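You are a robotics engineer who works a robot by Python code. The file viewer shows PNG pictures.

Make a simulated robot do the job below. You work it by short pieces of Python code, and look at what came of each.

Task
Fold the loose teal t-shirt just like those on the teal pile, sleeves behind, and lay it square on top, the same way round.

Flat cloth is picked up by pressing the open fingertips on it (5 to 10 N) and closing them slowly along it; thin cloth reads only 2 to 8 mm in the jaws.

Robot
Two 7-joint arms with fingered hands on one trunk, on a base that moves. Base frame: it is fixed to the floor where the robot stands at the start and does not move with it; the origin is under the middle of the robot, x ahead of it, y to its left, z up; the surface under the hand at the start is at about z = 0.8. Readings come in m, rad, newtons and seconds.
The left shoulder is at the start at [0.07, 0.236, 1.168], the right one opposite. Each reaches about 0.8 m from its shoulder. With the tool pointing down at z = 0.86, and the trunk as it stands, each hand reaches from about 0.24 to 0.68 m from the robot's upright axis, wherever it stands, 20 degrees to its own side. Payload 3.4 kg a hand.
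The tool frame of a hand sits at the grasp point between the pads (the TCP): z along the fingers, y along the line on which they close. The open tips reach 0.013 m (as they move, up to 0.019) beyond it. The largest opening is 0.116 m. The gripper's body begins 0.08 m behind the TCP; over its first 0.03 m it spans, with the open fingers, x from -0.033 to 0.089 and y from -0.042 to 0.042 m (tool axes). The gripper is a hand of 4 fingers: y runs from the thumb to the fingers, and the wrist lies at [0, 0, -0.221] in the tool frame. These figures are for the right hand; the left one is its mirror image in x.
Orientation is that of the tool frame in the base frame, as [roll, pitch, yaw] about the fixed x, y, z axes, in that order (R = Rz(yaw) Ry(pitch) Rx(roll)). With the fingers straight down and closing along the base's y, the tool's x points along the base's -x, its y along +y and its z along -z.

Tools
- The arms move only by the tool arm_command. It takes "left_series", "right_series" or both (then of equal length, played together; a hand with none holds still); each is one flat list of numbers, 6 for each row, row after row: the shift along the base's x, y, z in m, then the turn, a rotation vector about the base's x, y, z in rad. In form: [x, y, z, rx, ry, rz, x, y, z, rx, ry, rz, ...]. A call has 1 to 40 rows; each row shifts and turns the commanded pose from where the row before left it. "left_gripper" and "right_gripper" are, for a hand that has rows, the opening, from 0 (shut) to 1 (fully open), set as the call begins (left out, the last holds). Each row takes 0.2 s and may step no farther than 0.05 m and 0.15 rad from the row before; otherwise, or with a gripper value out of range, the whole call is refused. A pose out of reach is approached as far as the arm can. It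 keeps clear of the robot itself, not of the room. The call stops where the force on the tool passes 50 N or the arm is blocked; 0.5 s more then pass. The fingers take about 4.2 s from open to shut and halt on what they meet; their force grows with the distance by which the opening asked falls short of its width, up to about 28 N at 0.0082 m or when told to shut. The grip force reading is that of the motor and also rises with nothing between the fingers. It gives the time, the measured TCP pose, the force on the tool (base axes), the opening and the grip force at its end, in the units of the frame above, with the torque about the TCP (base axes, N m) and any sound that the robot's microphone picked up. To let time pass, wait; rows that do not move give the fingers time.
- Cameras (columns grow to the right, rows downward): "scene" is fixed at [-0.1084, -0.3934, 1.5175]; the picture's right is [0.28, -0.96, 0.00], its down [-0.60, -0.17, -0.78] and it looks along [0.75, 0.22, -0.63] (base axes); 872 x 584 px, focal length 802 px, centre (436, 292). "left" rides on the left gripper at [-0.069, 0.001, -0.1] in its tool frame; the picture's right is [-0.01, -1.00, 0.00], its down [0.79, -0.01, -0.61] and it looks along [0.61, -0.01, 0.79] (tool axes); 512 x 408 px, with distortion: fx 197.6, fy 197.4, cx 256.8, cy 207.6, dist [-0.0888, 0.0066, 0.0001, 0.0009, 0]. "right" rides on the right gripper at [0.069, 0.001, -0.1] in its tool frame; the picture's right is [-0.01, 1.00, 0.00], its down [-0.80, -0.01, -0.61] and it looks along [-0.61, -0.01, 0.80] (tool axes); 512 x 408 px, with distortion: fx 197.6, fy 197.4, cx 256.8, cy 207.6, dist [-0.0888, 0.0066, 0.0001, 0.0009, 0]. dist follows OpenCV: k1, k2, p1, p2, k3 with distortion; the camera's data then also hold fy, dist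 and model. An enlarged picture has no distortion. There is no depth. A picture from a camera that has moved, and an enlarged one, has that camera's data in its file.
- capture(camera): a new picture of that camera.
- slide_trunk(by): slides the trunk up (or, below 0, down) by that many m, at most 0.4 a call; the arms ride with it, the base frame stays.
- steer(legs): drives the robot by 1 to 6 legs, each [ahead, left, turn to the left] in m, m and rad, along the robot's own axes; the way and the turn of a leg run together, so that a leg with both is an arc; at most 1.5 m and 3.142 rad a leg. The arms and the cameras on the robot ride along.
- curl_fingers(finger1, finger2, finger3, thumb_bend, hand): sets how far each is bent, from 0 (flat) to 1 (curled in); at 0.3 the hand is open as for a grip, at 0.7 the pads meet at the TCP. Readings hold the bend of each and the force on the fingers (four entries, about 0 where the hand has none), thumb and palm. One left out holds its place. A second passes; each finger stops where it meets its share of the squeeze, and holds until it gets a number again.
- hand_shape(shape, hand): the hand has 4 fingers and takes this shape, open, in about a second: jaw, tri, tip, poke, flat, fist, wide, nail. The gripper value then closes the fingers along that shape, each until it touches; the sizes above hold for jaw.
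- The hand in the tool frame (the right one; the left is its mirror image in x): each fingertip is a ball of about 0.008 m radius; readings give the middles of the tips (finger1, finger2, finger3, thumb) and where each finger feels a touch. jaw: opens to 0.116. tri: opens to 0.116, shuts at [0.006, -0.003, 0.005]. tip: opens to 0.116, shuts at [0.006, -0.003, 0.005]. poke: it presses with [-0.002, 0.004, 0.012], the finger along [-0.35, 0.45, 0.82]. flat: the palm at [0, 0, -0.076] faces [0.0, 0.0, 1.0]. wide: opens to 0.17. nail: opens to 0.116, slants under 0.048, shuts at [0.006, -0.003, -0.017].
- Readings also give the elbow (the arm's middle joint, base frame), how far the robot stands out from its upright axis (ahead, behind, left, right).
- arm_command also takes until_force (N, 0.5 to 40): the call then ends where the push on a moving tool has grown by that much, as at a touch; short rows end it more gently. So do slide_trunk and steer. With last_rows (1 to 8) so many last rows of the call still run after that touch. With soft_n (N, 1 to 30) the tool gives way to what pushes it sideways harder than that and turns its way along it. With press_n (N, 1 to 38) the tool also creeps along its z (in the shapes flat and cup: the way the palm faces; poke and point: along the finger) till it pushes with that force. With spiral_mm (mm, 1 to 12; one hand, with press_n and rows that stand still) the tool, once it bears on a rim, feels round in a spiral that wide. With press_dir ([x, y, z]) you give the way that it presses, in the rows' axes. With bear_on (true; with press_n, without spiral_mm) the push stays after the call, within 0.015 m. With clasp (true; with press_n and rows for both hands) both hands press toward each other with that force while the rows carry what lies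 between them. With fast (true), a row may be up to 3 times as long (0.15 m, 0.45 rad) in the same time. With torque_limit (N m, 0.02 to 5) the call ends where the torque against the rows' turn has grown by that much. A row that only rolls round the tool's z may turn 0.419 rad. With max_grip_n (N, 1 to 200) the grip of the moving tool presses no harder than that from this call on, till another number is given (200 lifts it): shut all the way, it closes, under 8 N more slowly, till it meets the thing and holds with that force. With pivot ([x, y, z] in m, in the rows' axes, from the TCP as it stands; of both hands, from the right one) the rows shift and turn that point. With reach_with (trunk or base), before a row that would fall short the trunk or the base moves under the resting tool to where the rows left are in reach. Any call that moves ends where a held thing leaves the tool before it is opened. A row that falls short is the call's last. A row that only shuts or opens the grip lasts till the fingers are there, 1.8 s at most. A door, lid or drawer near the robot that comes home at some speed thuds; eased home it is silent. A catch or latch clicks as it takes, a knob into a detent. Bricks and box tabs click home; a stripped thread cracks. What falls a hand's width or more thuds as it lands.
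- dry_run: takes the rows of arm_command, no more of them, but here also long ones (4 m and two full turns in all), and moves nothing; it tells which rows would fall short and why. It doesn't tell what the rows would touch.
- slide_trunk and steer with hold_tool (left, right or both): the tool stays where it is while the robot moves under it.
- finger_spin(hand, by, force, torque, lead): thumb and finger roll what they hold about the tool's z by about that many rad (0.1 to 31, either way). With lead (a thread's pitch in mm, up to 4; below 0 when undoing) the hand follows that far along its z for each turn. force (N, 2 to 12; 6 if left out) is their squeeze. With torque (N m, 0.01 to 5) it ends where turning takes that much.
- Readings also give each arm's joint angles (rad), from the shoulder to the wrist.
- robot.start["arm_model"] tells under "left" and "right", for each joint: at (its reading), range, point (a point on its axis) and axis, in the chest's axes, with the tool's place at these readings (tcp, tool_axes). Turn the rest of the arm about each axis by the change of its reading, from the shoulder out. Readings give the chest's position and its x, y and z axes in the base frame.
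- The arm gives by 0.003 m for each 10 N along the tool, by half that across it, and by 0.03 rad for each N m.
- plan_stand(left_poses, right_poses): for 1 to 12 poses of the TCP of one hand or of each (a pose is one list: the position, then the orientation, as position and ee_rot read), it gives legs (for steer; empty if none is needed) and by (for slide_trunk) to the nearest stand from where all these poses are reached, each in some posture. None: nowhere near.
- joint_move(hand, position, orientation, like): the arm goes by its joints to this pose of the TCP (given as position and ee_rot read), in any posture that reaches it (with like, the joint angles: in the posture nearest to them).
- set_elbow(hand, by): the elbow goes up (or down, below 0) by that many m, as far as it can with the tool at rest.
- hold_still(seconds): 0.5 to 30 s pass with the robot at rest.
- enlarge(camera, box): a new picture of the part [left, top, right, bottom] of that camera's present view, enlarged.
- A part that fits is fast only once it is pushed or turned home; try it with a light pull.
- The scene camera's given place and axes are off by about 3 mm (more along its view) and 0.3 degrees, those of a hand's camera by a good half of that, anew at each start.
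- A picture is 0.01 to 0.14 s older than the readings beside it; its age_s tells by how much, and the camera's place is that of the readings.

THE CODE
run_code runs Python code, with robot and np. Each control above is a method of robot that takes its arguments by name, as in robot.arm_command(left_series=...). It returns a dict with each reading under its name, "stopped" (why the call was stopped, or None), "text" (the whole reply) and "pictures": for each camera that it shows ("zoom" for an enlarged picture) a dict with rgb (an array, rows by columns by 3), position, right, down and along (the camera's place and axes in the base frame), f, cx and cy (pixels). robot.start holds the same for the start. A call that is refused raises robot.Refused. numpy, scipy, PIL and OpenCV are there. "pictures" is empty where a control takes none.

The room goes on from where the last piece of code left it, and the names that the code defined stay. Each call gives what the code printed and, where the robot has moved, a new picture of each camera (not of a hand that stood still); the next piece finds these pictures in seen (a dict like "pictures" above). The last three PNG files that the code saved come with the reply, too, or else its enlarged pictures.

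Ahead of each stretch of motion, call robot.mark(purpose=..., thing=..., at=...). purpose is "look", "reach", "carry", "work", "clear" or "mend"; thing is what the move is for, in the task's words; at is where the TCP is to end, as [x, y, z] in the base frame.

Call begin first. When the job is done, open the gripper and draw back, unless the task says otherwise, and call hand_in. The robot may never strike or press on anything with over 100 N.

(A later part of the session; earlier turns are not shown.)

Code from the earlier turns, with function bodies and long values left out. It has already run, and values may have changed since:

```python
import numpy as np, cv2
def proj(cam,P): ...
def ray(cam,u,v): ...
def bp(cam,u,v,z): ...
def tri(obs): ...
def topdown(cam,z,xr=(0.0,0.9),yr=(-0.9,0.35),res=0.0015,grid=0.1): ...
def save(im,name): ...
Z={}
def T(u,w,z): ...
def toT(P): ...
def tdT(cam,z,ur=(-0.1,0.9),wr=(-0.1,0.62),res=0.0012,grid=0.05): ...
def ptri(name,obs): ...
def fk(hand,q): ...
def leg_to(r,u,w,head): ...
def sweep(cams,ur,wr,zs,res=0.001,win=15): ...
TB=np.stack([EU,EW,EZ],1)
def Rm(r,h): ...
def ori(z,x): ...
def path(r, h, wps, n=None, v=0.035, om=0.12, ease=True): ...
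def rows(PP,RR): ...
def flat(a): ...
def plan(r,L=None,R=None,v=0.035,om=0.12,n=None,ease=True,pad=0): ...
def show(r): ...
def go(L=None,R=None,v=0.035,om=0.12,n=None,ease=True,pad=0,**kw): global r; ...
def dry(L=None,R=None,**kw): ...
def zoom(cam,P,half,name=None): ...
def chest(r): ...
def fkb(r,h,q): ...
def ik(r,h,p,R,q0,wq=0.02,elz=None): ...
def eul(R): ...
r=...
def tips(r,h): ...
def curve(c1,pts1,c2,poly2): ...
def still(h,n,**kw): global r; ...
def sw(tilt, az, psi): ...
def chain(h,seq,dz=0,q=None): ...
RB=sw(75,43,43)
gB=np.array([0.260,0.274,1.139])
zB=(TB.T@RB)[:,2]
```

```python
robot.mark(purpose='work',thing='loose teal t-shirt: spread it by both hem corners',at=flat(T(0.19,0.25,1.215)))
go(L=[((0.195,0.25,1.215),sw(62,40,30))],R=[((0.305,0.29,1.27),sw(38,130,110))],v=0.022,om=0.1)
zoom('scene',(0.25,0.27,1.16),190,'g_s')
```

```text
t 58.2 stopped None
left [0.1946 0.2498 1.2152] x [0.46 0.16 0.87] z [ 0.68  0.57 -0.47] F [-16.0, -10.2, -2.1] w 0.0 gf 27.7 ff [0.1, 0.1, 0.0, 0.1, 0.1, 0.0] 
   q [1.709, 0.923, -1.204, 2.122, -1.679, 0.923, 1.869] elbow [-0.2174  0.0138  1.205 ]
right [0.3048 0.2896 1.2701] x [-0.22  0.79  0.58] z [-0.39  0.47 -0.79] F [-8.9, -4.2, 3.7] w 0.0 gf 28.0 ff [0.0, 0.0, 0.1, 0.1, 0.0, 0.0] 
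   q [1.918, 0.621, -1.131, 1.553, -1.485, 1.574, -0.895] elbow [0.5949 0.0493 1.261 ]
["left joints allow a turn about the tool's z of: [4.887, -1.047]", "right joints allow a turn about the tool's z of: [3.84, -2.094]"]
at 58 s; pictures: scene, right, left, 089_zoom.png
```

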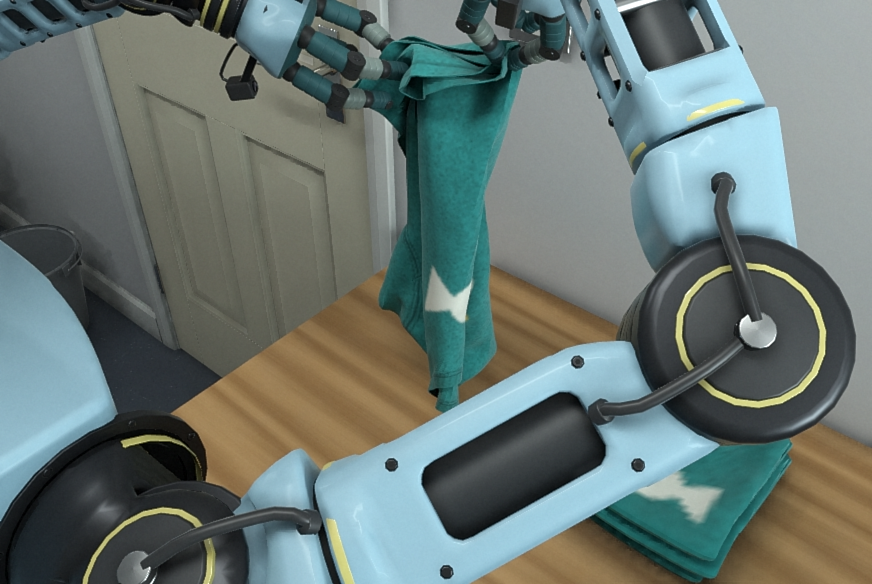

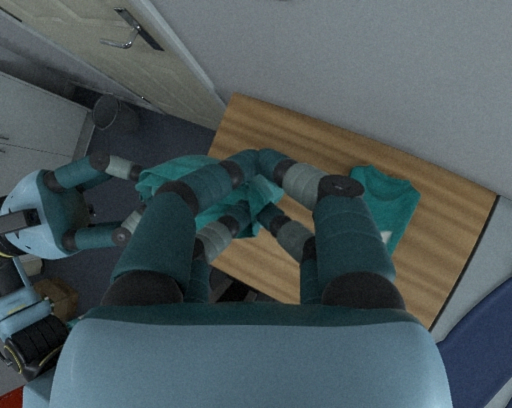

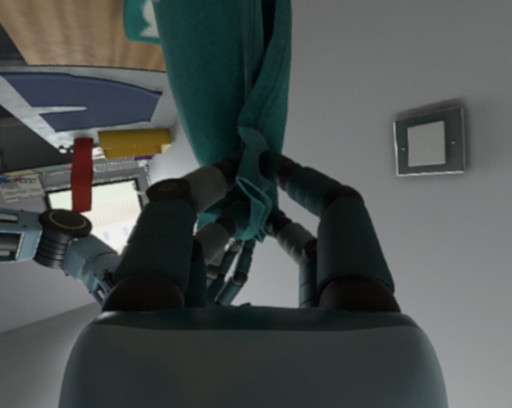

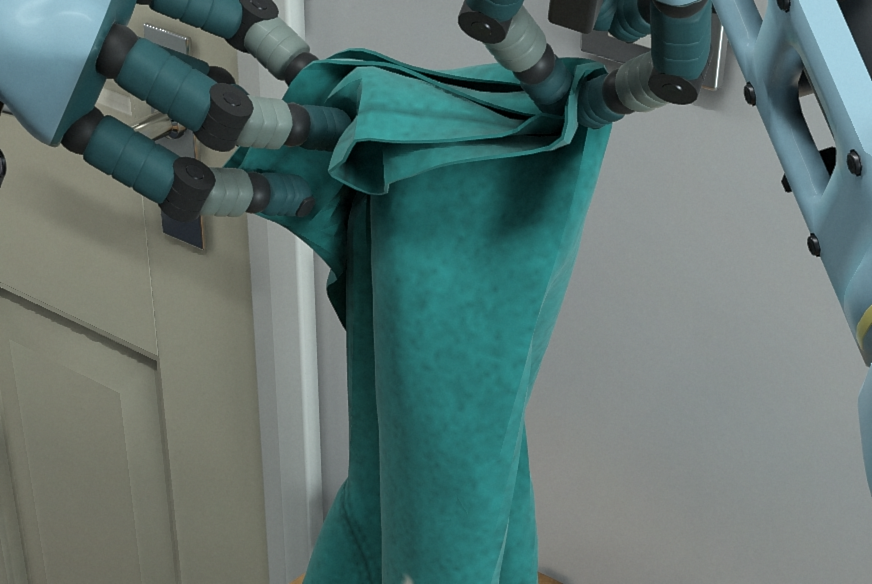

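```python
zoom('left',toT(r['left_position']),70,'g_l'); zoom('scene',(0.21,0.25,1.23),75,'g_s'); zoom('right',(0.21,0.26,1.23),70,'g_r'); print(tips(r,'left'),r['left_bend'],r['right_bend'],r['left_ft_torque'],r['right_ft_torque'])
```

```text
[[0.1932 0.2456 1.1949]
 [0.2131 0.249  1.2281]
 [0.2036 0.2634 1.2305]
 [0.1844 0.2562 1.1979]] [0.7, 0.69, 0.69, 0.7] [0.7, 0.71, 0.7, 0.7] [0.19, 0.28, 0.14] [0.51, -0.82, 0.13]
at 62 s; pictures: 092_zoom.png, 094_zoom.png, 096_zoom.png
```

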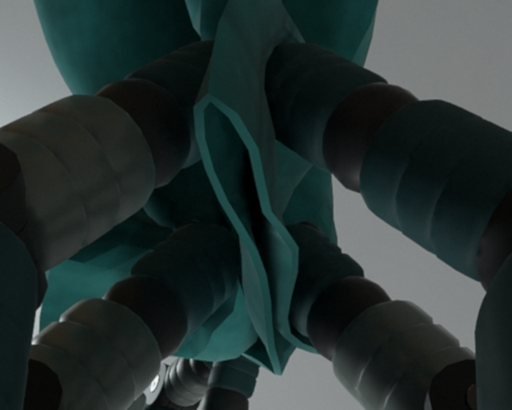

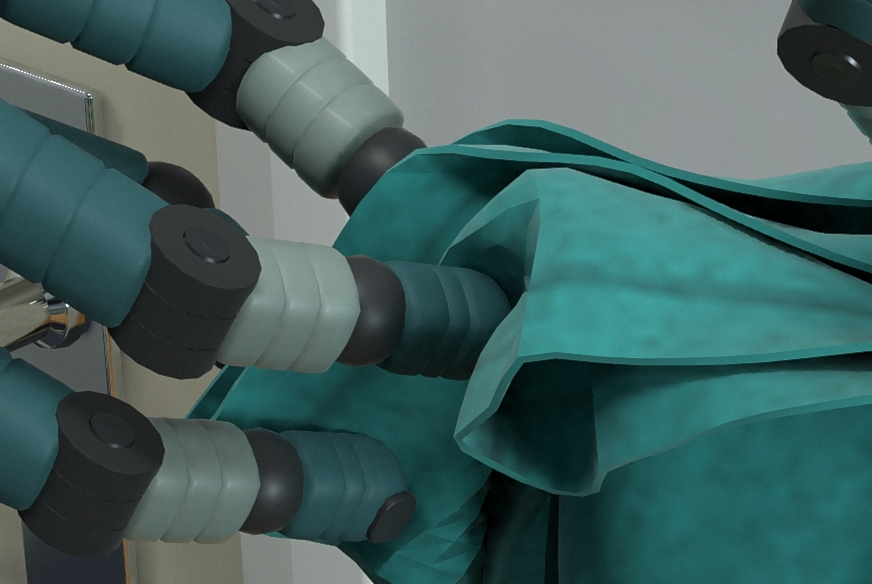

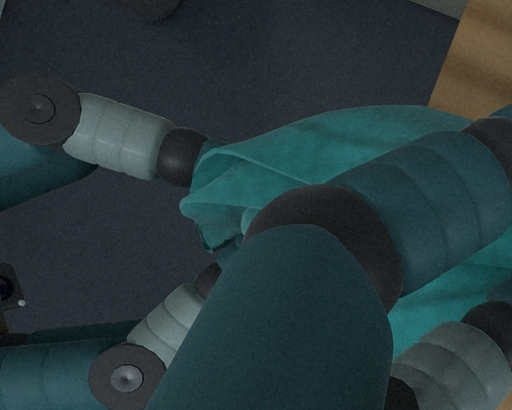

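```python
robot.mark(purpose='mend',thing='loop of hem caught in the left upper fingers',at=r['left_position'])
r=robot.curl_fingers(finger2=0.52,finger3=0.52,hand='left'); show(r); print(r['left_bend'],tips(r,'left'))
zoom('scene',(0.23,0.26,1.2),130,'g_s')
```

```text
t 63.1 stopped None
left [0.1945 0.2502 1.2156] x [0.47 0.16 0.87] z [ 0.68  0.57 -0.47] F [-2.0, -1.7, 0.6] w 0.0 gf 0.2 ff [0.0, 0.0, 0.1, 0.0, 0.0, 0.0] 
   q [1.71, 0.922, -1.203, 2.121, -1.677, 0.925, 1.868] elbow [-0.2174  0.0138  1.206 ]
right [0.3049 0.2897 1.27  ] x [-0.22  0.79  0.58] z [-0.39  0.47 -0.79] F [-9.3, -4.1, 4.7] w 0.0 gf 27.8 ff [0.0, 0.0, 0.0, 0.1, 0.1, 0.0] 
   q [1.918, 0.621, -1.131, 1.553, -1.485, 1.574, -0.895] elbow [0.5949 0.0493 1.261 ]
[0.71, 0.53, 0.53, 0.7] [[0.1931 0.246  1.1953]
 [0.2261 0.2299 1.2238]
 [0.1881 0.283  1.2347]
 [0.1855 0.2553 1.1975]]
at 63 s; pictures: scene, 099_zoom.png
```

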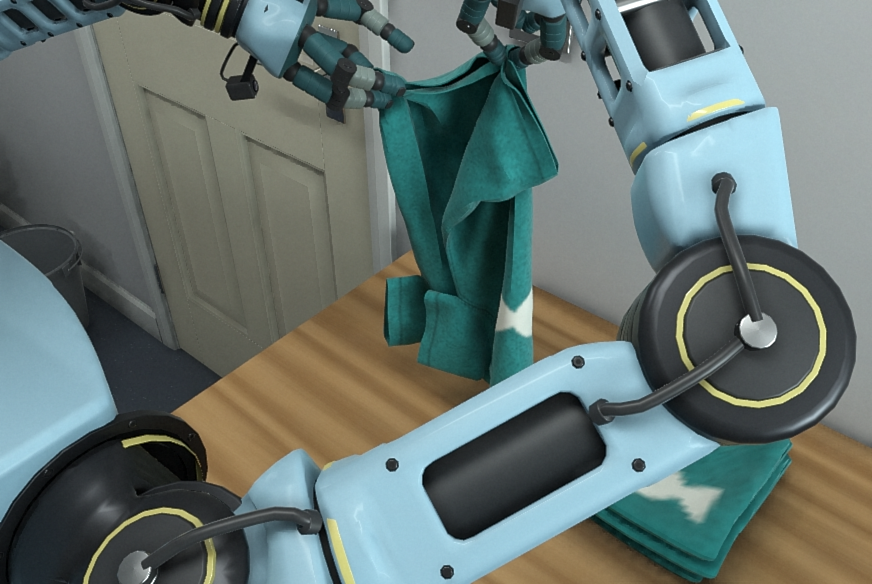

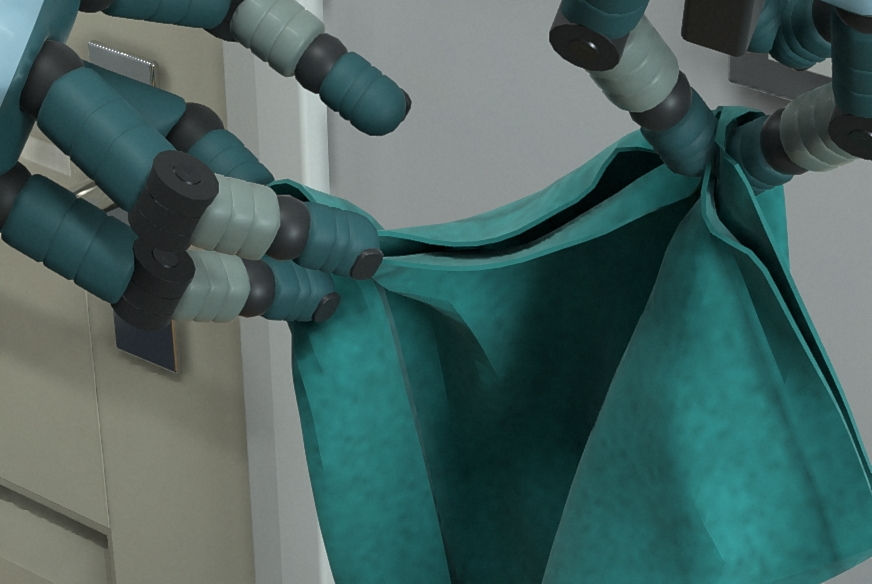

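```python
zoom('scene',(0.31,0.25,1.21),110,'g_s'); zoom('left',(0.3,0.26,1.16),130,'g_l'); zoom('right',(0.3,0.27,1.24),90,'g_r')
```

```text
at 66 s; pictures: 102_zoom.png, 104_zoom.png, 106_zoom.png
```

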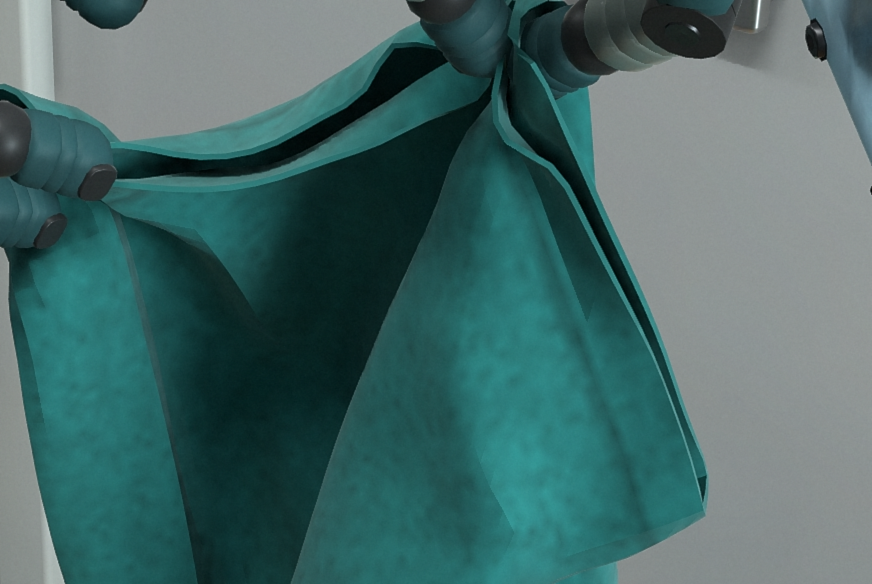

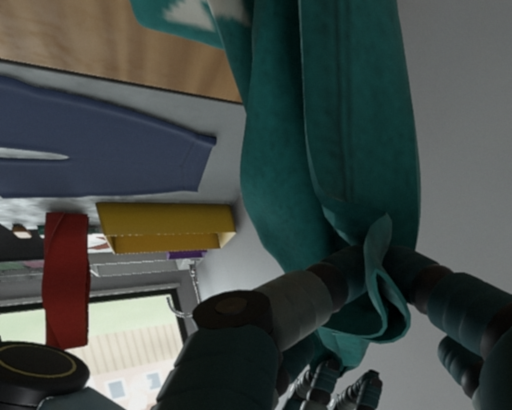

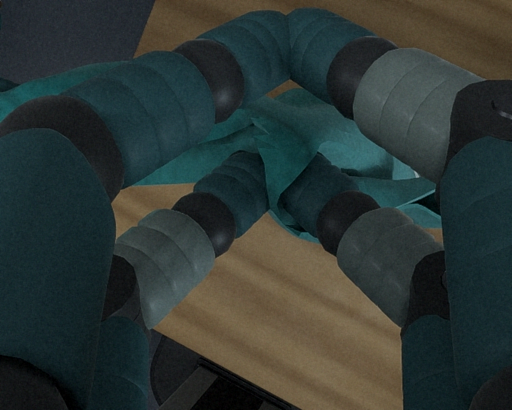

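```python
L=[((0.205,0.28,1.345),sw(65,42,30))]
R=[((0.30,0.275,1.262),sw(50,135,115))]
p=plan(r,L,R,v=0.025); t=robot.dry_run(**p)['text']; print(len(p['left_series'])//6,t)
robot.mark(purpose='mend',thing='loose teal t-shirt: pass its weight to the left hand',at=flat(T(0.205,0.28,1.345)))
if t.startswith('every'):
    go(L,R,v=0.025)
```

```text
8 every row is in reach
left fingertips at the last pose, as now bent (base frame): [[0.559, -0.177, 1.324], [0.529, -0.2, 1.353], [0.594, -0.185, 1.365], [0.571, -0.173, 1.327]]
right fingertips at the last pose, as now bent (base frame): [[0.538, -0.271, 1.27], [0.512, -0.266, 1.243], [0.51, -0.254, 1.246], [0.535, -0.263, 1.274]]
t 70.8 stopped None
left [0.2057 0.2802 1.3441] x [0.45 0.13 0.89] z [ 0.67  0.61 -0.43] F [-2.4, -1.3, 0.6] w 0.0 gf 0.0 ff [0.0, 0.0, 0.1, 0.0, 0.0, 0.1] 
   q [1.913, 0.677, -1.103, 1.728, -1.552, 1.112, 1.747] elbow [-0.1663  0.0417  1.258 ]
right [0.3005 0.2749 1.2621] x [-0.19  0.67  0.72] z [-0.54  0.54 -0.64] F [-8.9, -4.2, 3.7] w 0.0 gf 28.5 ff [0.1, 0.1, 0.1, 0.0, 0.0, 0.0] 
   q [1.782, 0.801, -1.052, 1.822, -1.511, 1.339, -0.899] elbow [0.636  0.0302 1.227 ]
["left joints allow a turn about the tool's z of: [4.712, -1.222]", "right joints allow a turn about the tool's z of: [3.84, -2.094]"]
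at 71 s; pictures: scene, right, left
```

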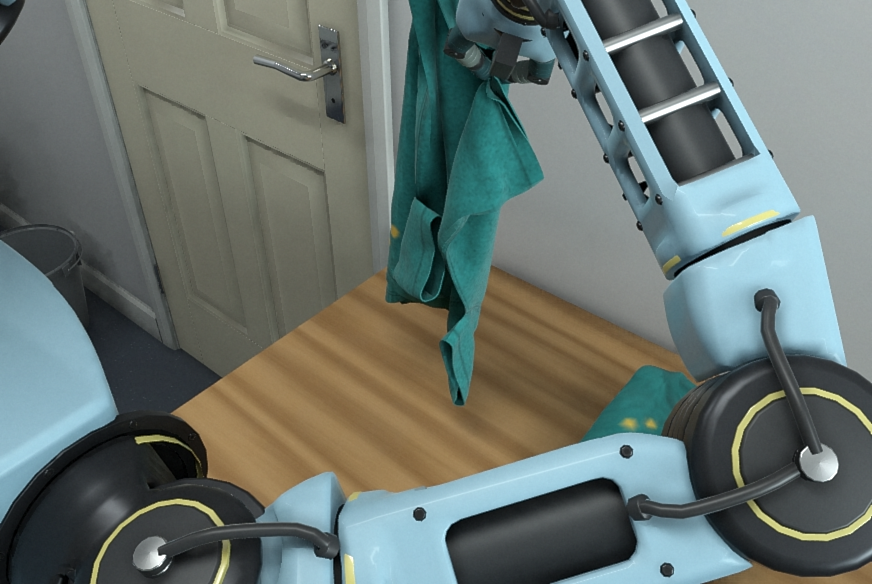

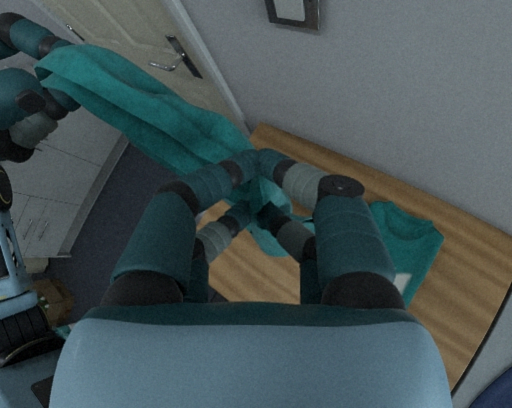

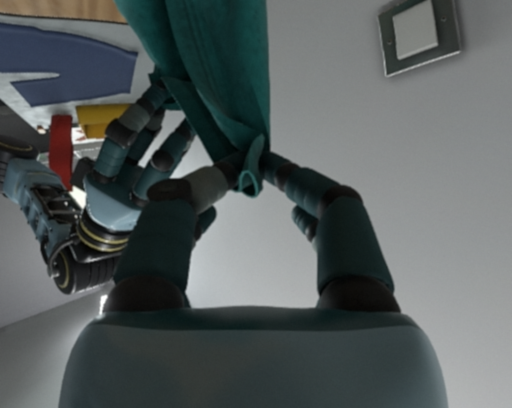

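```python
a=rows(*path(r,'right',[((0.345,0.225,1.27),sw(60,137,125)),((0.385,0.165,1.19),sw(72,140,140))],n=11))
a=np.vstack([np.zeros((4,6)),a,np.zeros((3,6))])
t=robot.dry_run(right_series=flat(a))['text']; print(t.split('\n')[0])
if t.startswith('every'):
    robot.mark(purpose='mend',thing='let go of the mid-hem and reach for the true hem corner',at=flat(T(0.385,0.165,1.19)))
    r=robot.arm_command(right_series=flat(a),right_gripper=0.4); show(r)
```

```text
every row is in reach
t 79.4 stopped None
left [0.2066 0.28   1.3444] x [0.45 0.13 0.89] z [ 0.67  0.6  -0.43] F [-2.3, -2.3, 0.6] w 0.0 gf 0.0 ff [0.0, 0.1, 0.1, 0.0, 0.0, 0.0] 
   q [1.911, 0.675, -1.103, 1.724, -1.552, 1.11, 1.745] elbow [-0.1663  0.0417  1.258 ]
right [0.3841 0.1651 1.19  ] x [-0.23  0.2   0.95] z [-0.73  0.61 -0.31] F [-8.5, -2.9, 2.8] w 0.0462 gf 0.2 ff [0.1, 0.0, 0.0, 0.0, 0.0, 0.0] 
   q [1.37, 1.808, -0.986, 2.515, -0.983, 0.508, -1.815] elbow [ 0.728  -0.2068  1.193 ]
["right joints allow a turn about the tool's z of: [6.283, -1.222]"]
at 79 s; pictures: scene, right
```

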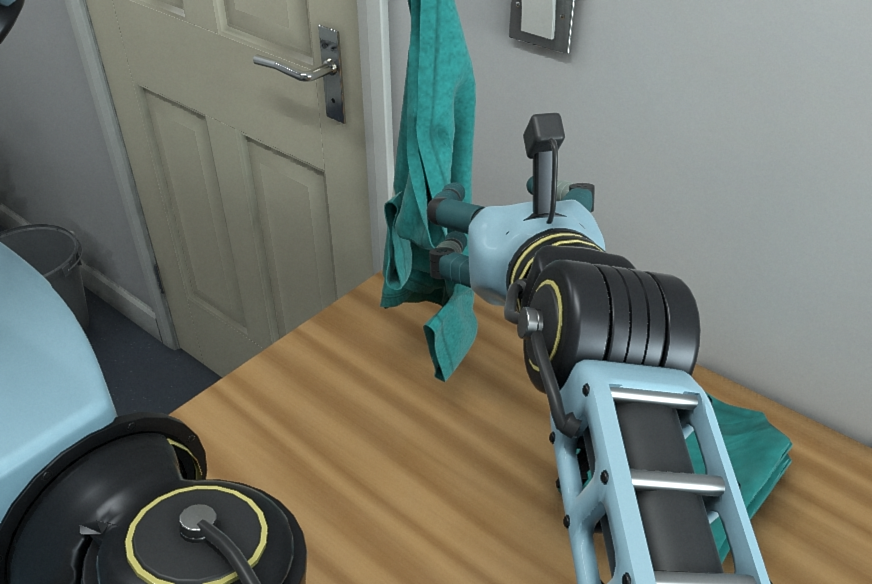

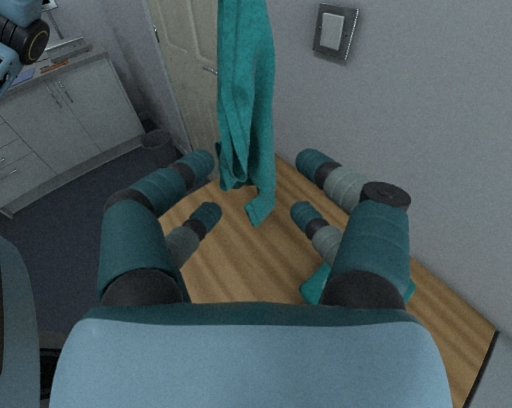

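```python
Z['c_r']=robot.enlarge(camera='right', box=[150,40,360,230])['pictures']['zoom']
Z['c_s']=robot.enlarge(camera='scene', box=[300,60,560,320])['pictures']['zoom']
robot.capture(camera='left'); Z['c_l']=robot.enlarge(camera='left', box=[60,0,340,200])['pictures']['zoom']
```

```text
at 79 s; pictures: 113_zoom.png, 114_zoom.png, 116_zoom.png
```

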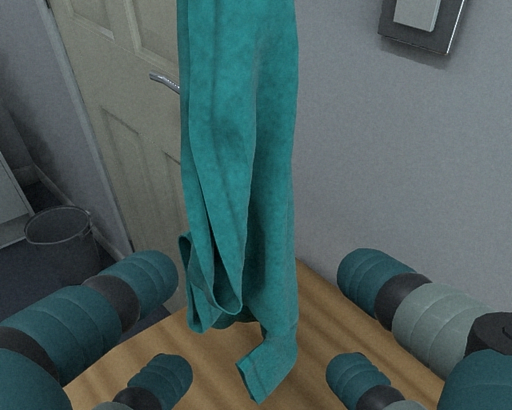

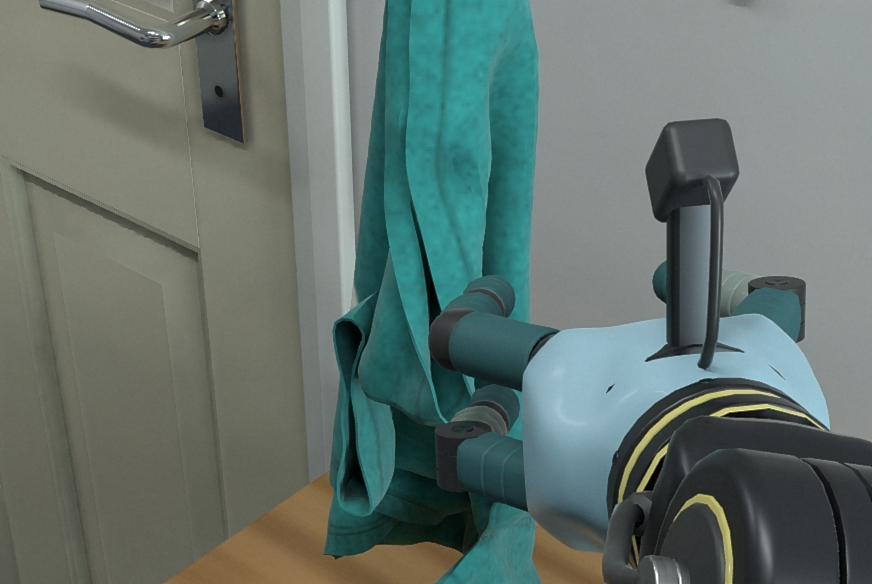

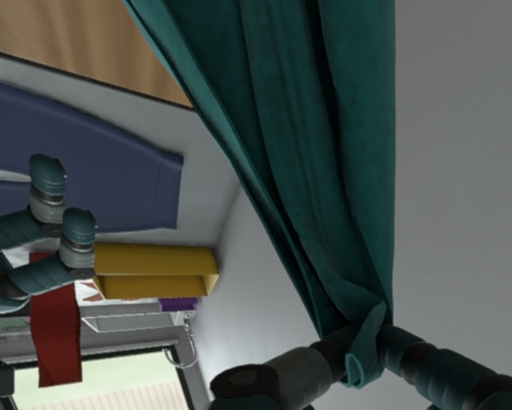

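```python
Z['c_r2']=robot.enlarge(camera='right', box=[195,115,285,195])['pictures']['zoom']
Z['c_s2']=robot.enlarge(camera='scene', box=[365,160,495,290])['pictures']['zoom']
ptri('C',[(Z['c_r'],232,314),(Z['c_s'],450,424)])
print('left edge');curve(Z['c_s'],[(440,415),(430,385),(410,320),(392,260),(385,150)],Z['c_r'],[(228,312),(215,295),(213,250),(202,205),(192,160),(188,100),(188,40)])
```

```text
C base [ 0.4798 -0.2237  1.0775] table [0.2791 0.2228 1.0775] [array([-1.9, -2.1]), array([3.7, 3.2])]
left edge
(440, 415) [0.2737 0.2203 1.0827] [array([-0.1, -0.2]), array([0.1, 0.1])]
(430, 385) [0.2704 0.2181 1.0974] [array([ 0.1, -0. ]), array([0., 0.])]
(410, 320) [0.2439 0.2364 1.1091] [array([0.2, 0.3]), array([-0.1, -0.2])]
(392, 260) [0.2294 0.2419 1.1304] [array([ 0. , -0.2]), array([0. , 0.1])]
(385, 150) [0.225  0.2442 1.1788] [array([ 0.1, -0.3]), array([-0. ,  0.2])]
at 79 s; pictures: 117_zoom.png, 118_zoom.png
```

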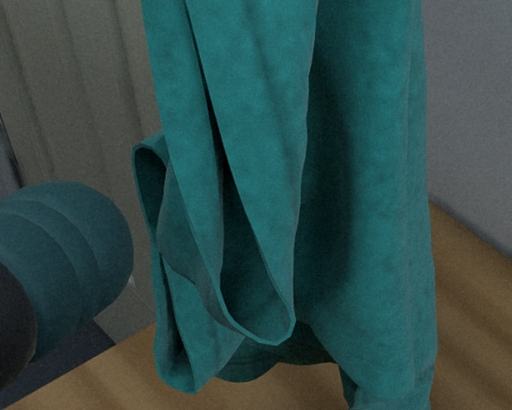

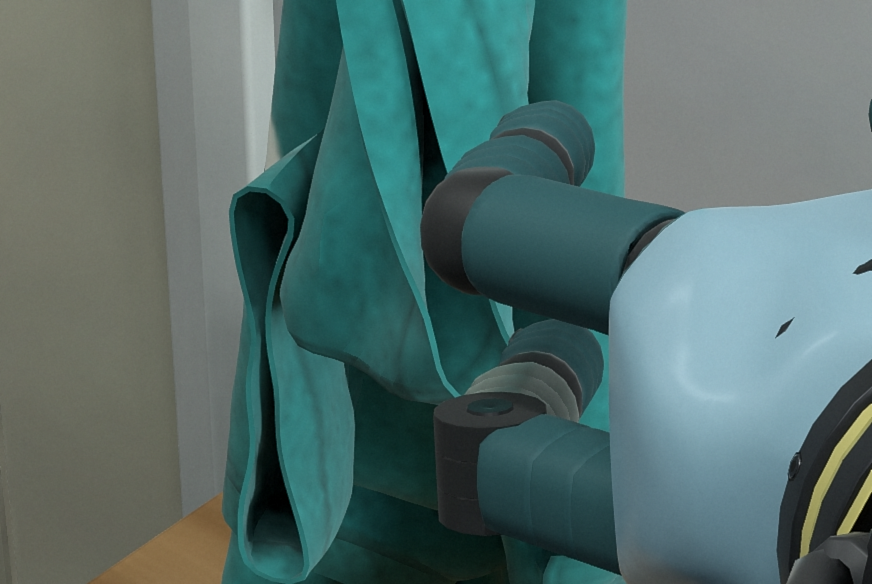

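```python
R=[((0.338,0.187,1.112),sw(78,148,148))]
t=robot.dry_run(**plan(r,None,R,v=0.025))['text']; print(t.split('\n')[0])
if t.startswith('every'):
    robot.mark(purpose='reach',thing='true second hem corner of the loose teal t-shirt',at=flat(T(0.26,0.233,1.105)))
    go(R=R,v=0.025)
    zoom('right',(0.265,0.23,1.10),75,'c_r3'); zoom('scene',(0.265,0.23,1.11),90,'c_s3')
```

```text
every row is in reach
t 81.2 stopped None
left [0.2066 0.2802 1.3444] x [0.45 0.13 0.89] z [ 0.67  0.6  -0.43] F [-1.0, -2.0, 0.1] w 0.0 gf 0.0 ff [0.0, 0.1, 0.1, 0.0, 0.0, 0.0] 
   q [1.911, 0.677, -1.103, 1.726, -1.552, 1.11, 1.745] elbow [-0.1663  0.0417  1.258 ]
right [0.3382 0.1873 1.1117] x [-0.18  0.11  0.98] z [-0.83  0.52 -0.21] F [-7.1, -2.0, 2.9] w 0.0462 gf 0.1 ff [0.0, 0.1, 0.0, 0.1, 0.0, 0.1] 
   q [1.22, 1.606, -1.264, 2.459, -0.887, 0.236, -2.306] elbow [ 0.7317 -0.1506  1.171 ]
["right joints allow a turn about the tool's z of: [6.283, -0.698]"]
at 81 s; pictures: scene, right, 122_zoom.png, 124_zoom.png
```

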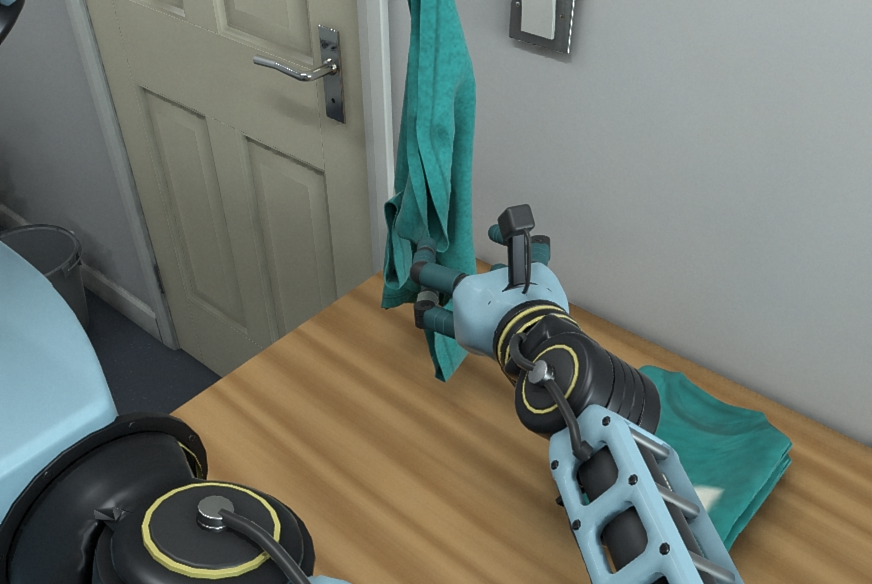

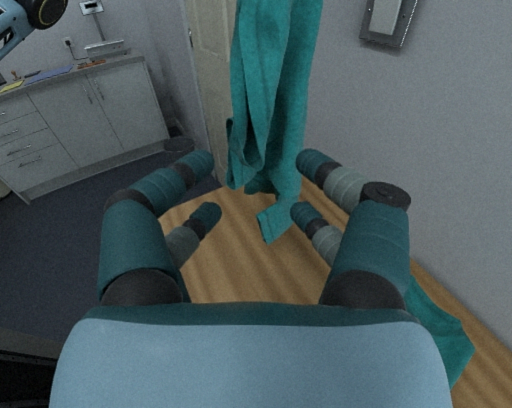

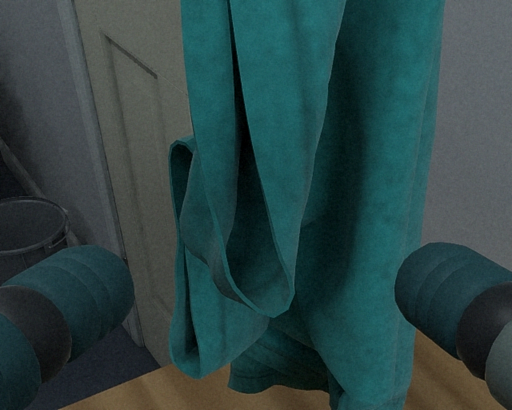

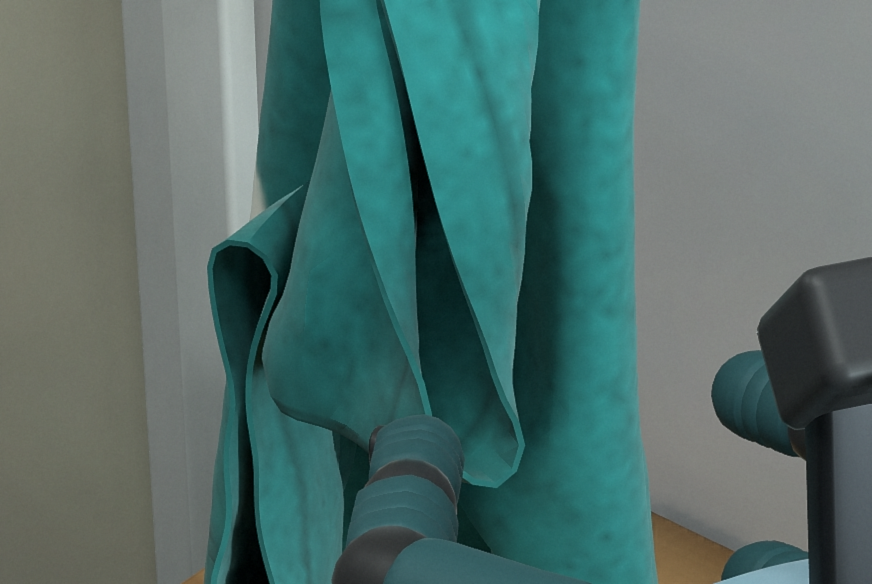

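```python
ptri('C tip',[(Z['c_r3'],273,316),(Z['c_s3'],498,487),(Z['c_r2'],276,344)])
ptri('C tip2',[(Z['c_r3'],293,292),(Z['c_s3'],524,444),(Z['c_r2'],295,320)])
print('right layer');curve(Z['c_s3'],[(515,420),(497,380),(470,300),(440,220),(415,120),(385,10)],Z['c_r3'],[(293,292),(283,265),(270,215),(255,160),(240,80),(230,0)])
print('left layer');curve(Z['c_s3'],[(428,410),(410,360),(385,290),(360,210),(340,120),(322,10)],Z['c_r3'],[(252,308),(230,280),(222,240),(207,190),(196,140),(188,70),(182,0)])
print('seam');curve(Z['c_s3'],[(365,447),(330,430),(285,415),(265,370)],Z['c_r3'],[(252,308),(215,288),(208,265),(185,248),(180,220),(193,160)])
print('right silhouette');curve(Z['c_s3'],[(516,380),(520,290),(530,200),(533,100),(540,10)],Z['c_r3'],[(293,292),(298,240),(312,170),(328,90),(345,0)])
ptri('sleeve top',[(Z['c_r3'],181,141),(Z['c_s3'],240,241)])
```

```text
C tip base [ 0.4766 -0.2295  1.08  ] table [0.2858 0.2222 1.08  ] [array([2.1, 2.1]), array([-4.2, -6.4]), array([0.3, 2.7])]
C tip2 base [ 0.4807 -0.2337  1.088 ] table [0.288  0.2276 1.088 ] [array([2.2, 1.9]), array([-3.1, -5.5]), array([-0.5,  2.3])]
right layer
(515, 420) [0.2889 0.2247 1.0943] [array([ 0.2, -0.1]), array([0., 0.])]
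(497, 380) [0.2851 0.2239 1.1022] [array([ 0.2, -0.1]), array([0., 0.])]
(470, 300) [0.2803 0.2216 1.1193] [array([ 0.2, -0.1]), array([-0.,  0.])]
(440, 220) [0.2723 0.2225 1.1332] [array([ 0.2, -0.1]), array([-0.,  0.])]
(415, 120) [0.2653 0.2236 1.1513] [array([0.1, 0.2]), array([ 0.1, -0.2])]
(385, 10) [0.2376 0.2427 1.1506] [array([-15.6,  26. ]), array([ 13.2, -20.8])]
left layer
(428, 410) [0.2789 0.211  1.0994] [array([ 0.2, -0.1]), array([0. , 0.1])]
(410, 360) [0.2741 0.2115 1.1084] [array([0.2, 0.1]), array([ 0. , -0.1])]
(385, 290) [0.2683 0.2113 1.1216] [array([0.1, 0.2]), array([ 0.1, -0.2])]
(360, 210) [0.26   0.214  1.1344] [array([0.2, 0. ]), array([ 0. , -0.1])]
(340, 120) [0.2523 0.2176 1.1492] [array([ 0.3, -0.2]), array([-0.1,  0.1])]
(322, 10) [0.231  0.2321 1.1516] [array([-15.8,  31.4]), array([ 13.1, -25.2])]
seam
(365, 447) [0.258  0.2165 1.0784] [array([ 0.1, -0.2]), array([0. , 0.1])]
(330, 430) [0.2435 0.2223 1.0728] [array([0.2, 0. ]), array([ 0., -0.])]
(285, 415) [0.231  0.2228 1.0706] [array([ 0.2, -0. ]), array([ 0., -0.])]
(265, 370) [0.2278 0.2208 1.0811] [array([0.2, 0.2]), array([ 0. , -0.1])]
right silhouette
(516, 380) [0.2849 0.2299 1.0989] [array([0.2, 0.3]), array([ 0. , -0.3])]
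(520, 290) [0.2807 0.2359 1.1145] [array([0.1, 0.4]), array([ 0.1, -0.3])]
(530, 200) [0.2792 0.2405 1.1316] [array([-0. ,  0.4]), array([ 0.2, -0.3])]
(533, 100) [0.2738 0.2478 1.148 ] [array([ 0.4, -0.2]), array([-0.2,  0.1])]
(540, 10) [0.2566 0.2662 1.1496] [array([-15.5,  15.8]), array([ 13.4, -12.5])]
sleeve top base [ 0.5135 -0.1664  1.1012] table [0.2132 0.2306 1.1012] [array([-0.5,  1.3]), array([ 0.7, -2.3])]
at 81 s; pictures: none, as the robot has not moved
```

```python
RC=sw(80,165,165); M=TB.T@RC
gC=np.array([0.267,0.2215,1.092])-0.019*M[:,0]-0.0045*M[:,2]; print(gC)
R=[(gC-0.04*M[:,2],RC),(gC,RC)]
t=robot.dry_run(**plan(r,None,R,v=0.016))['text']; print(t.split('\n')[0])
if t.startswith('every'):
    robot.mark(purpose='reach',thing='true second hem corner of the loose teal t-shirt',at=flat(T(*gC)))
    go(R=R,v=0.016,right_gripper=0.33)
    zoom('right',(0.267,0.22,1.085),85,'c_r4'); zoom('scene',(0.265,0.23,1.09),80,'c_s4'); print(tips(r,'right'))
```

```text
[0.27446752 0.21949908 1.07407007]
every row is in reach
t 83.2 stopped None
left [0.2062 0.2802 1.3444] x [0.45 0.13 0.89] z [ 0.67  0.61 -0.43] F [-1.4, -1.5, -0.2] w 0.0 gf 0.0 ff [0.0, 0.1, 0.0, 0.0, 0.0, 0.0] 
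   q [1.913, 0.677, -1.103, 1.728, -1.552, 1.11, 1.747] elbow [-0.1663  0.0417  1.258 ]
right [0.2744 0.2195 1.0745] x [-0.16  0.05  0.99] z [-0.95  0.26 -0.17] F [-7.0, -2.3, 2.0] w 0.0375 gf 0.0 ff [0.0, 0.0, 0.0, 0.0, 0.0, 0.0] 
   q [1.171, 1.206, -1.316, 2.112, -0.524, 0.436, -2.843] elbow [ 0.7021 -0.0533  1.128 ]
["right joints allow a turn about the tool's z of: [6.283, -0.698]"]
[[0.2736 0.2477 1.0922]
 [0.2801 0.2461 1.0543]
 [0.2655 0.1937 1.0557]
 [0.2588 0.1963 1.0924]]
at 83 s; pictures: scene, right, 129_zoom.png, 131_zoom.png
```

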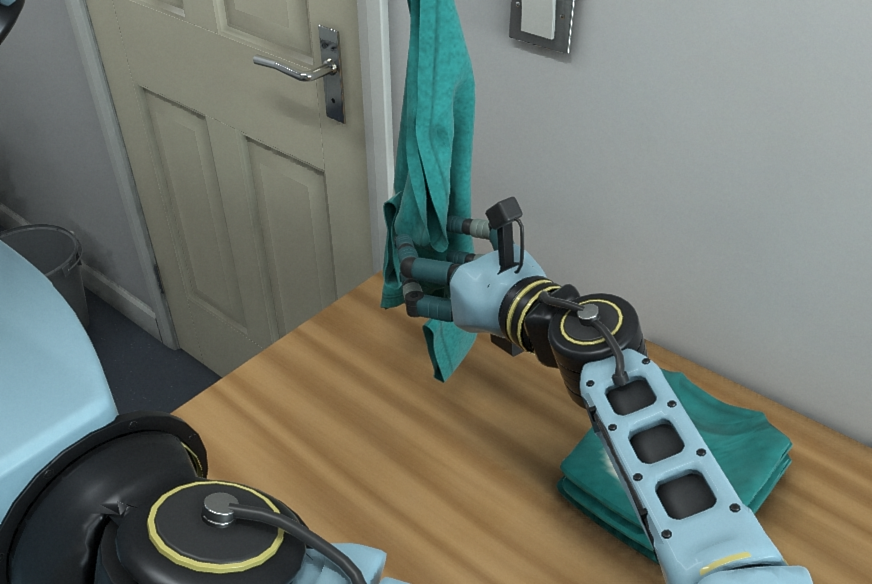

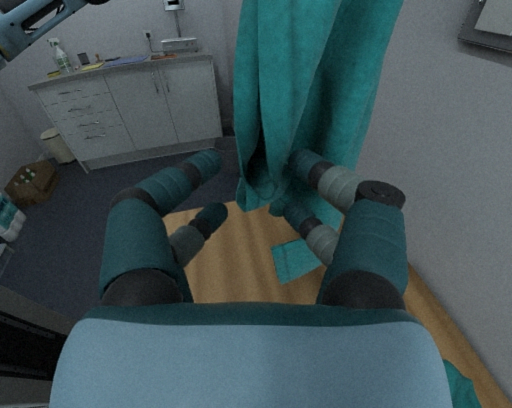

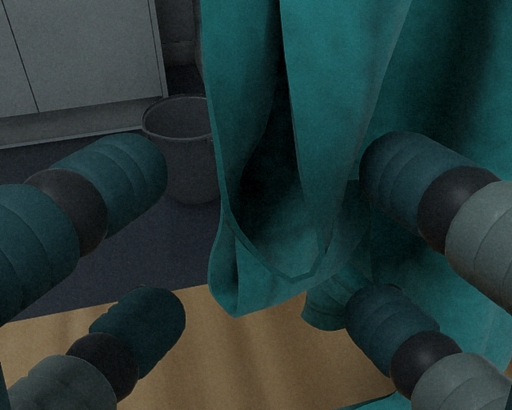

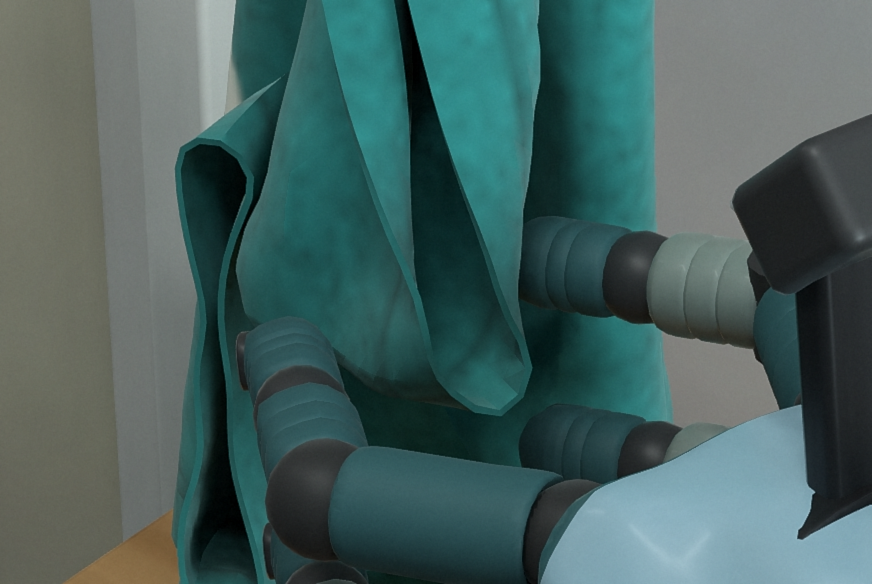

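```python
still('right',8,right_gripper=0.0)
zoom('right',(0.267,0.22,1.085),85,'c_r4'); zoom('scene',(0.265,0.23,1.09),80,'c_s4'); print(tips(r,'right'))
L=[((0.16,0.255,1.32),sw(58,50,25)),((0.095,0.21,1.265),sw(48,62,20))]
R=[((0.31,0.21,1.16),sw(62,150,165)),((0.325,0.21,1.255),sw(48,120,165))]
p=plan(r,L,R,v=0.025); t=robot.dry_run(**p)['text']; print(len(p['left_series'])//6,t)
```

```text
t 85.9 stopped None
left [0.2063 0.2802 1.3444] x [0.45 0.13 0.89] z [ 0.67  0.6  -0.43] F [-1.8, -1.5, 0.4] w 0.0 gf 0.0 ff [0.0, 0.1, 0.0, 0.0, 0.1, 0.0] 
   q [1.913, 0.677, -1.103, 1.726, -1.552, 1.11, 1.747] elbow [-0.1663  0.0417  1.258 ]
right [0.2744 0.2193 1.0745] x [-0.16  0.05  0.99] z [-0.95  0.26 -0.17] F [-6.8, -2.6, 2.7] w 0.0 gf 27.9 ff [0.0, 0.1, 0.0, 0.1, 0.0, 0.0] 
   q [1.171, 1.206, -1.316, 2.112, -0.524, 0.436, -2.843] elbow [ 0.7021 -0.0533  1.128 ]
["right joints allow a turn about the tool's z of: [6.283, -0.698]"]
[[0.268  0.2308 1.0918]
 [0.2735 0.2246 1.0547]
 [0.2711 0.2152 1.0551]
 [0.2655 0.2172 1.0908]]
11 every row is in reach
left fingertips at the last pose, as now bent (base frame): [[0.544, -0.038, 1.247], [0.511, -0.071, 1.255], [0.569, -0.064, 1.289], [0.554, -0.036, 1.254]]
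right fingertips at the last pose, as now bent (base frame): [[0.467, -0.252, 1.266], [0.449, -0.278, 1.244], [0.443, -0.271, 1.239], [0.458, -0.244, 1.259]]
at 86 s; pictures: scene, right, 135_zoom.png, 137_zoom.png
```

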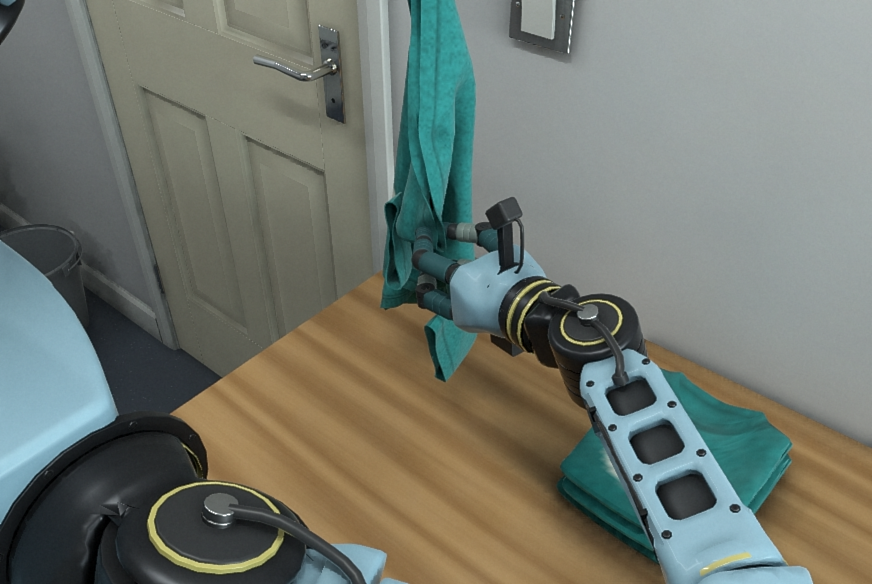

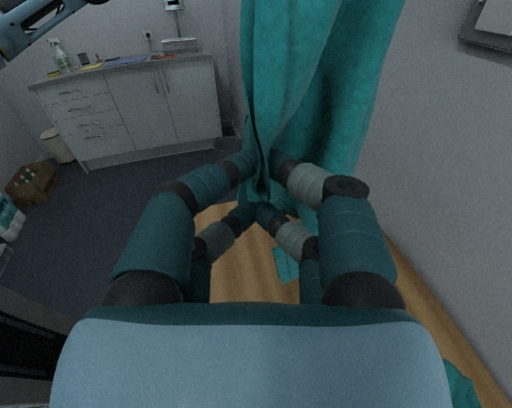

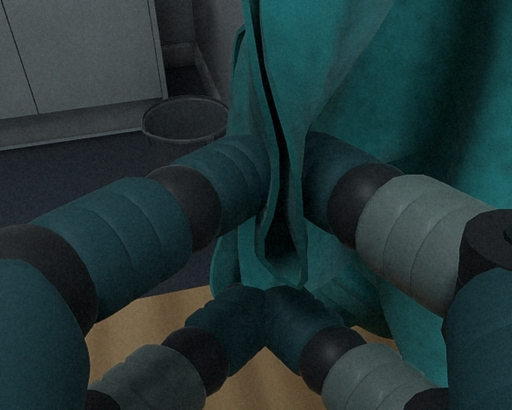

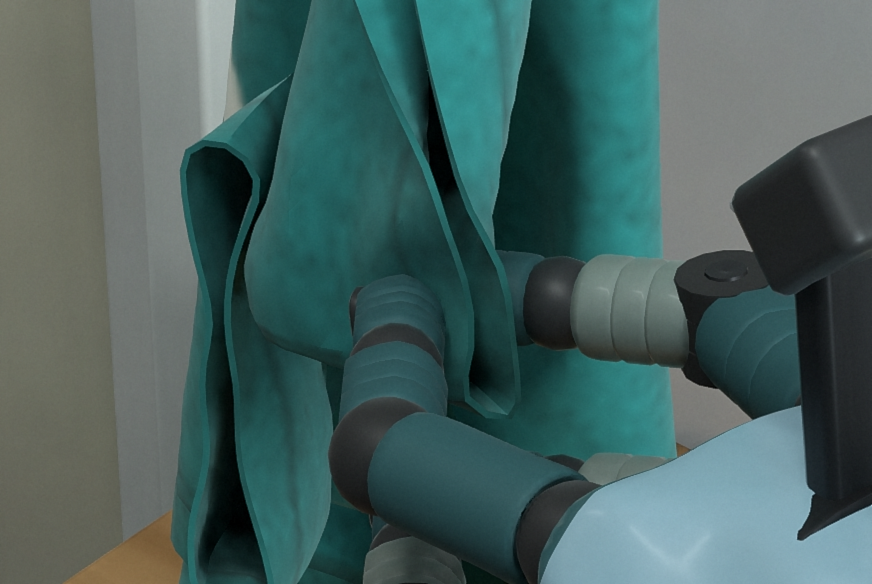

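```python
L=[((0.16,0.255,1.33),sw(58,50,25)),((0.09,0.21,1.28),sw(48,62,20))]
R=[((0.31,0.21,1.165),sw(62,150,165)),((0.34,0.205,1.255),sw(48,120,165))]
robot.mark(purpose='work',thing='loose teal t-shirt: spread it by both hem corners',at=flat(T(0.34,0.205,1.255)))
go(L,R,v=0.02,om=0.09,pad=3)
def pinches(r):
    tl,tr=tips(r,'left'),tips(r,'right'); a=(tl[0]+tl[3])/2; b=(tr[0]+tr[3])/2
    print('pinches',np.round(a,4),np.round(b,4),'dist',round(np.linalg.norm(a-b),4)); return a,b
pinches(r)
zoom('scene',(0.2,0.21,1.07),260,'sp_s')
```

```text
t 89.6 stopped None
left [0.0893 0.2097 1.2799] x [0.83 0.12 0.55] z [ 0.35  0.66 -0.67] F [-1.4, -1.6, 0.8] w 0.0 gf 0.0 ff [0.0, 0.0, 0.1, 0.0, 0.0, 0.0] 
   q [2.03, 0.974, -1.134, 2.051, -1.473, 1.494, 1.534] elbow [-0.2266 -0.0175  1.256 ]
right [0.3395 0.2052 1.2553] x [-0.85  0.05  0.52] z [-0.37  0.64 -0.67] F [-8.8, -2.6, 2.0] w 0.0 gf 27.9 ff [0.0, 0.0, 0.0, 0.0, 0.0, 0.1] 
   q [2.154, 1.021, -1.332, 2.128, -1.436, 1.353, -1.646] elbow [ 0.6753 -0.0345  1.265 ]
["left joints allow a turn about the tool's z of: [4.538, -1.396]", "right joints allow a turn about the tool's z of: [4.712, -1.222]"]
pinches [0.0758 0.2115 1.2663] [0.323  0.2117 1.2622] dist 0.2473
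at 90 s; pictures: scene, right, left, 142_zoom.png
```

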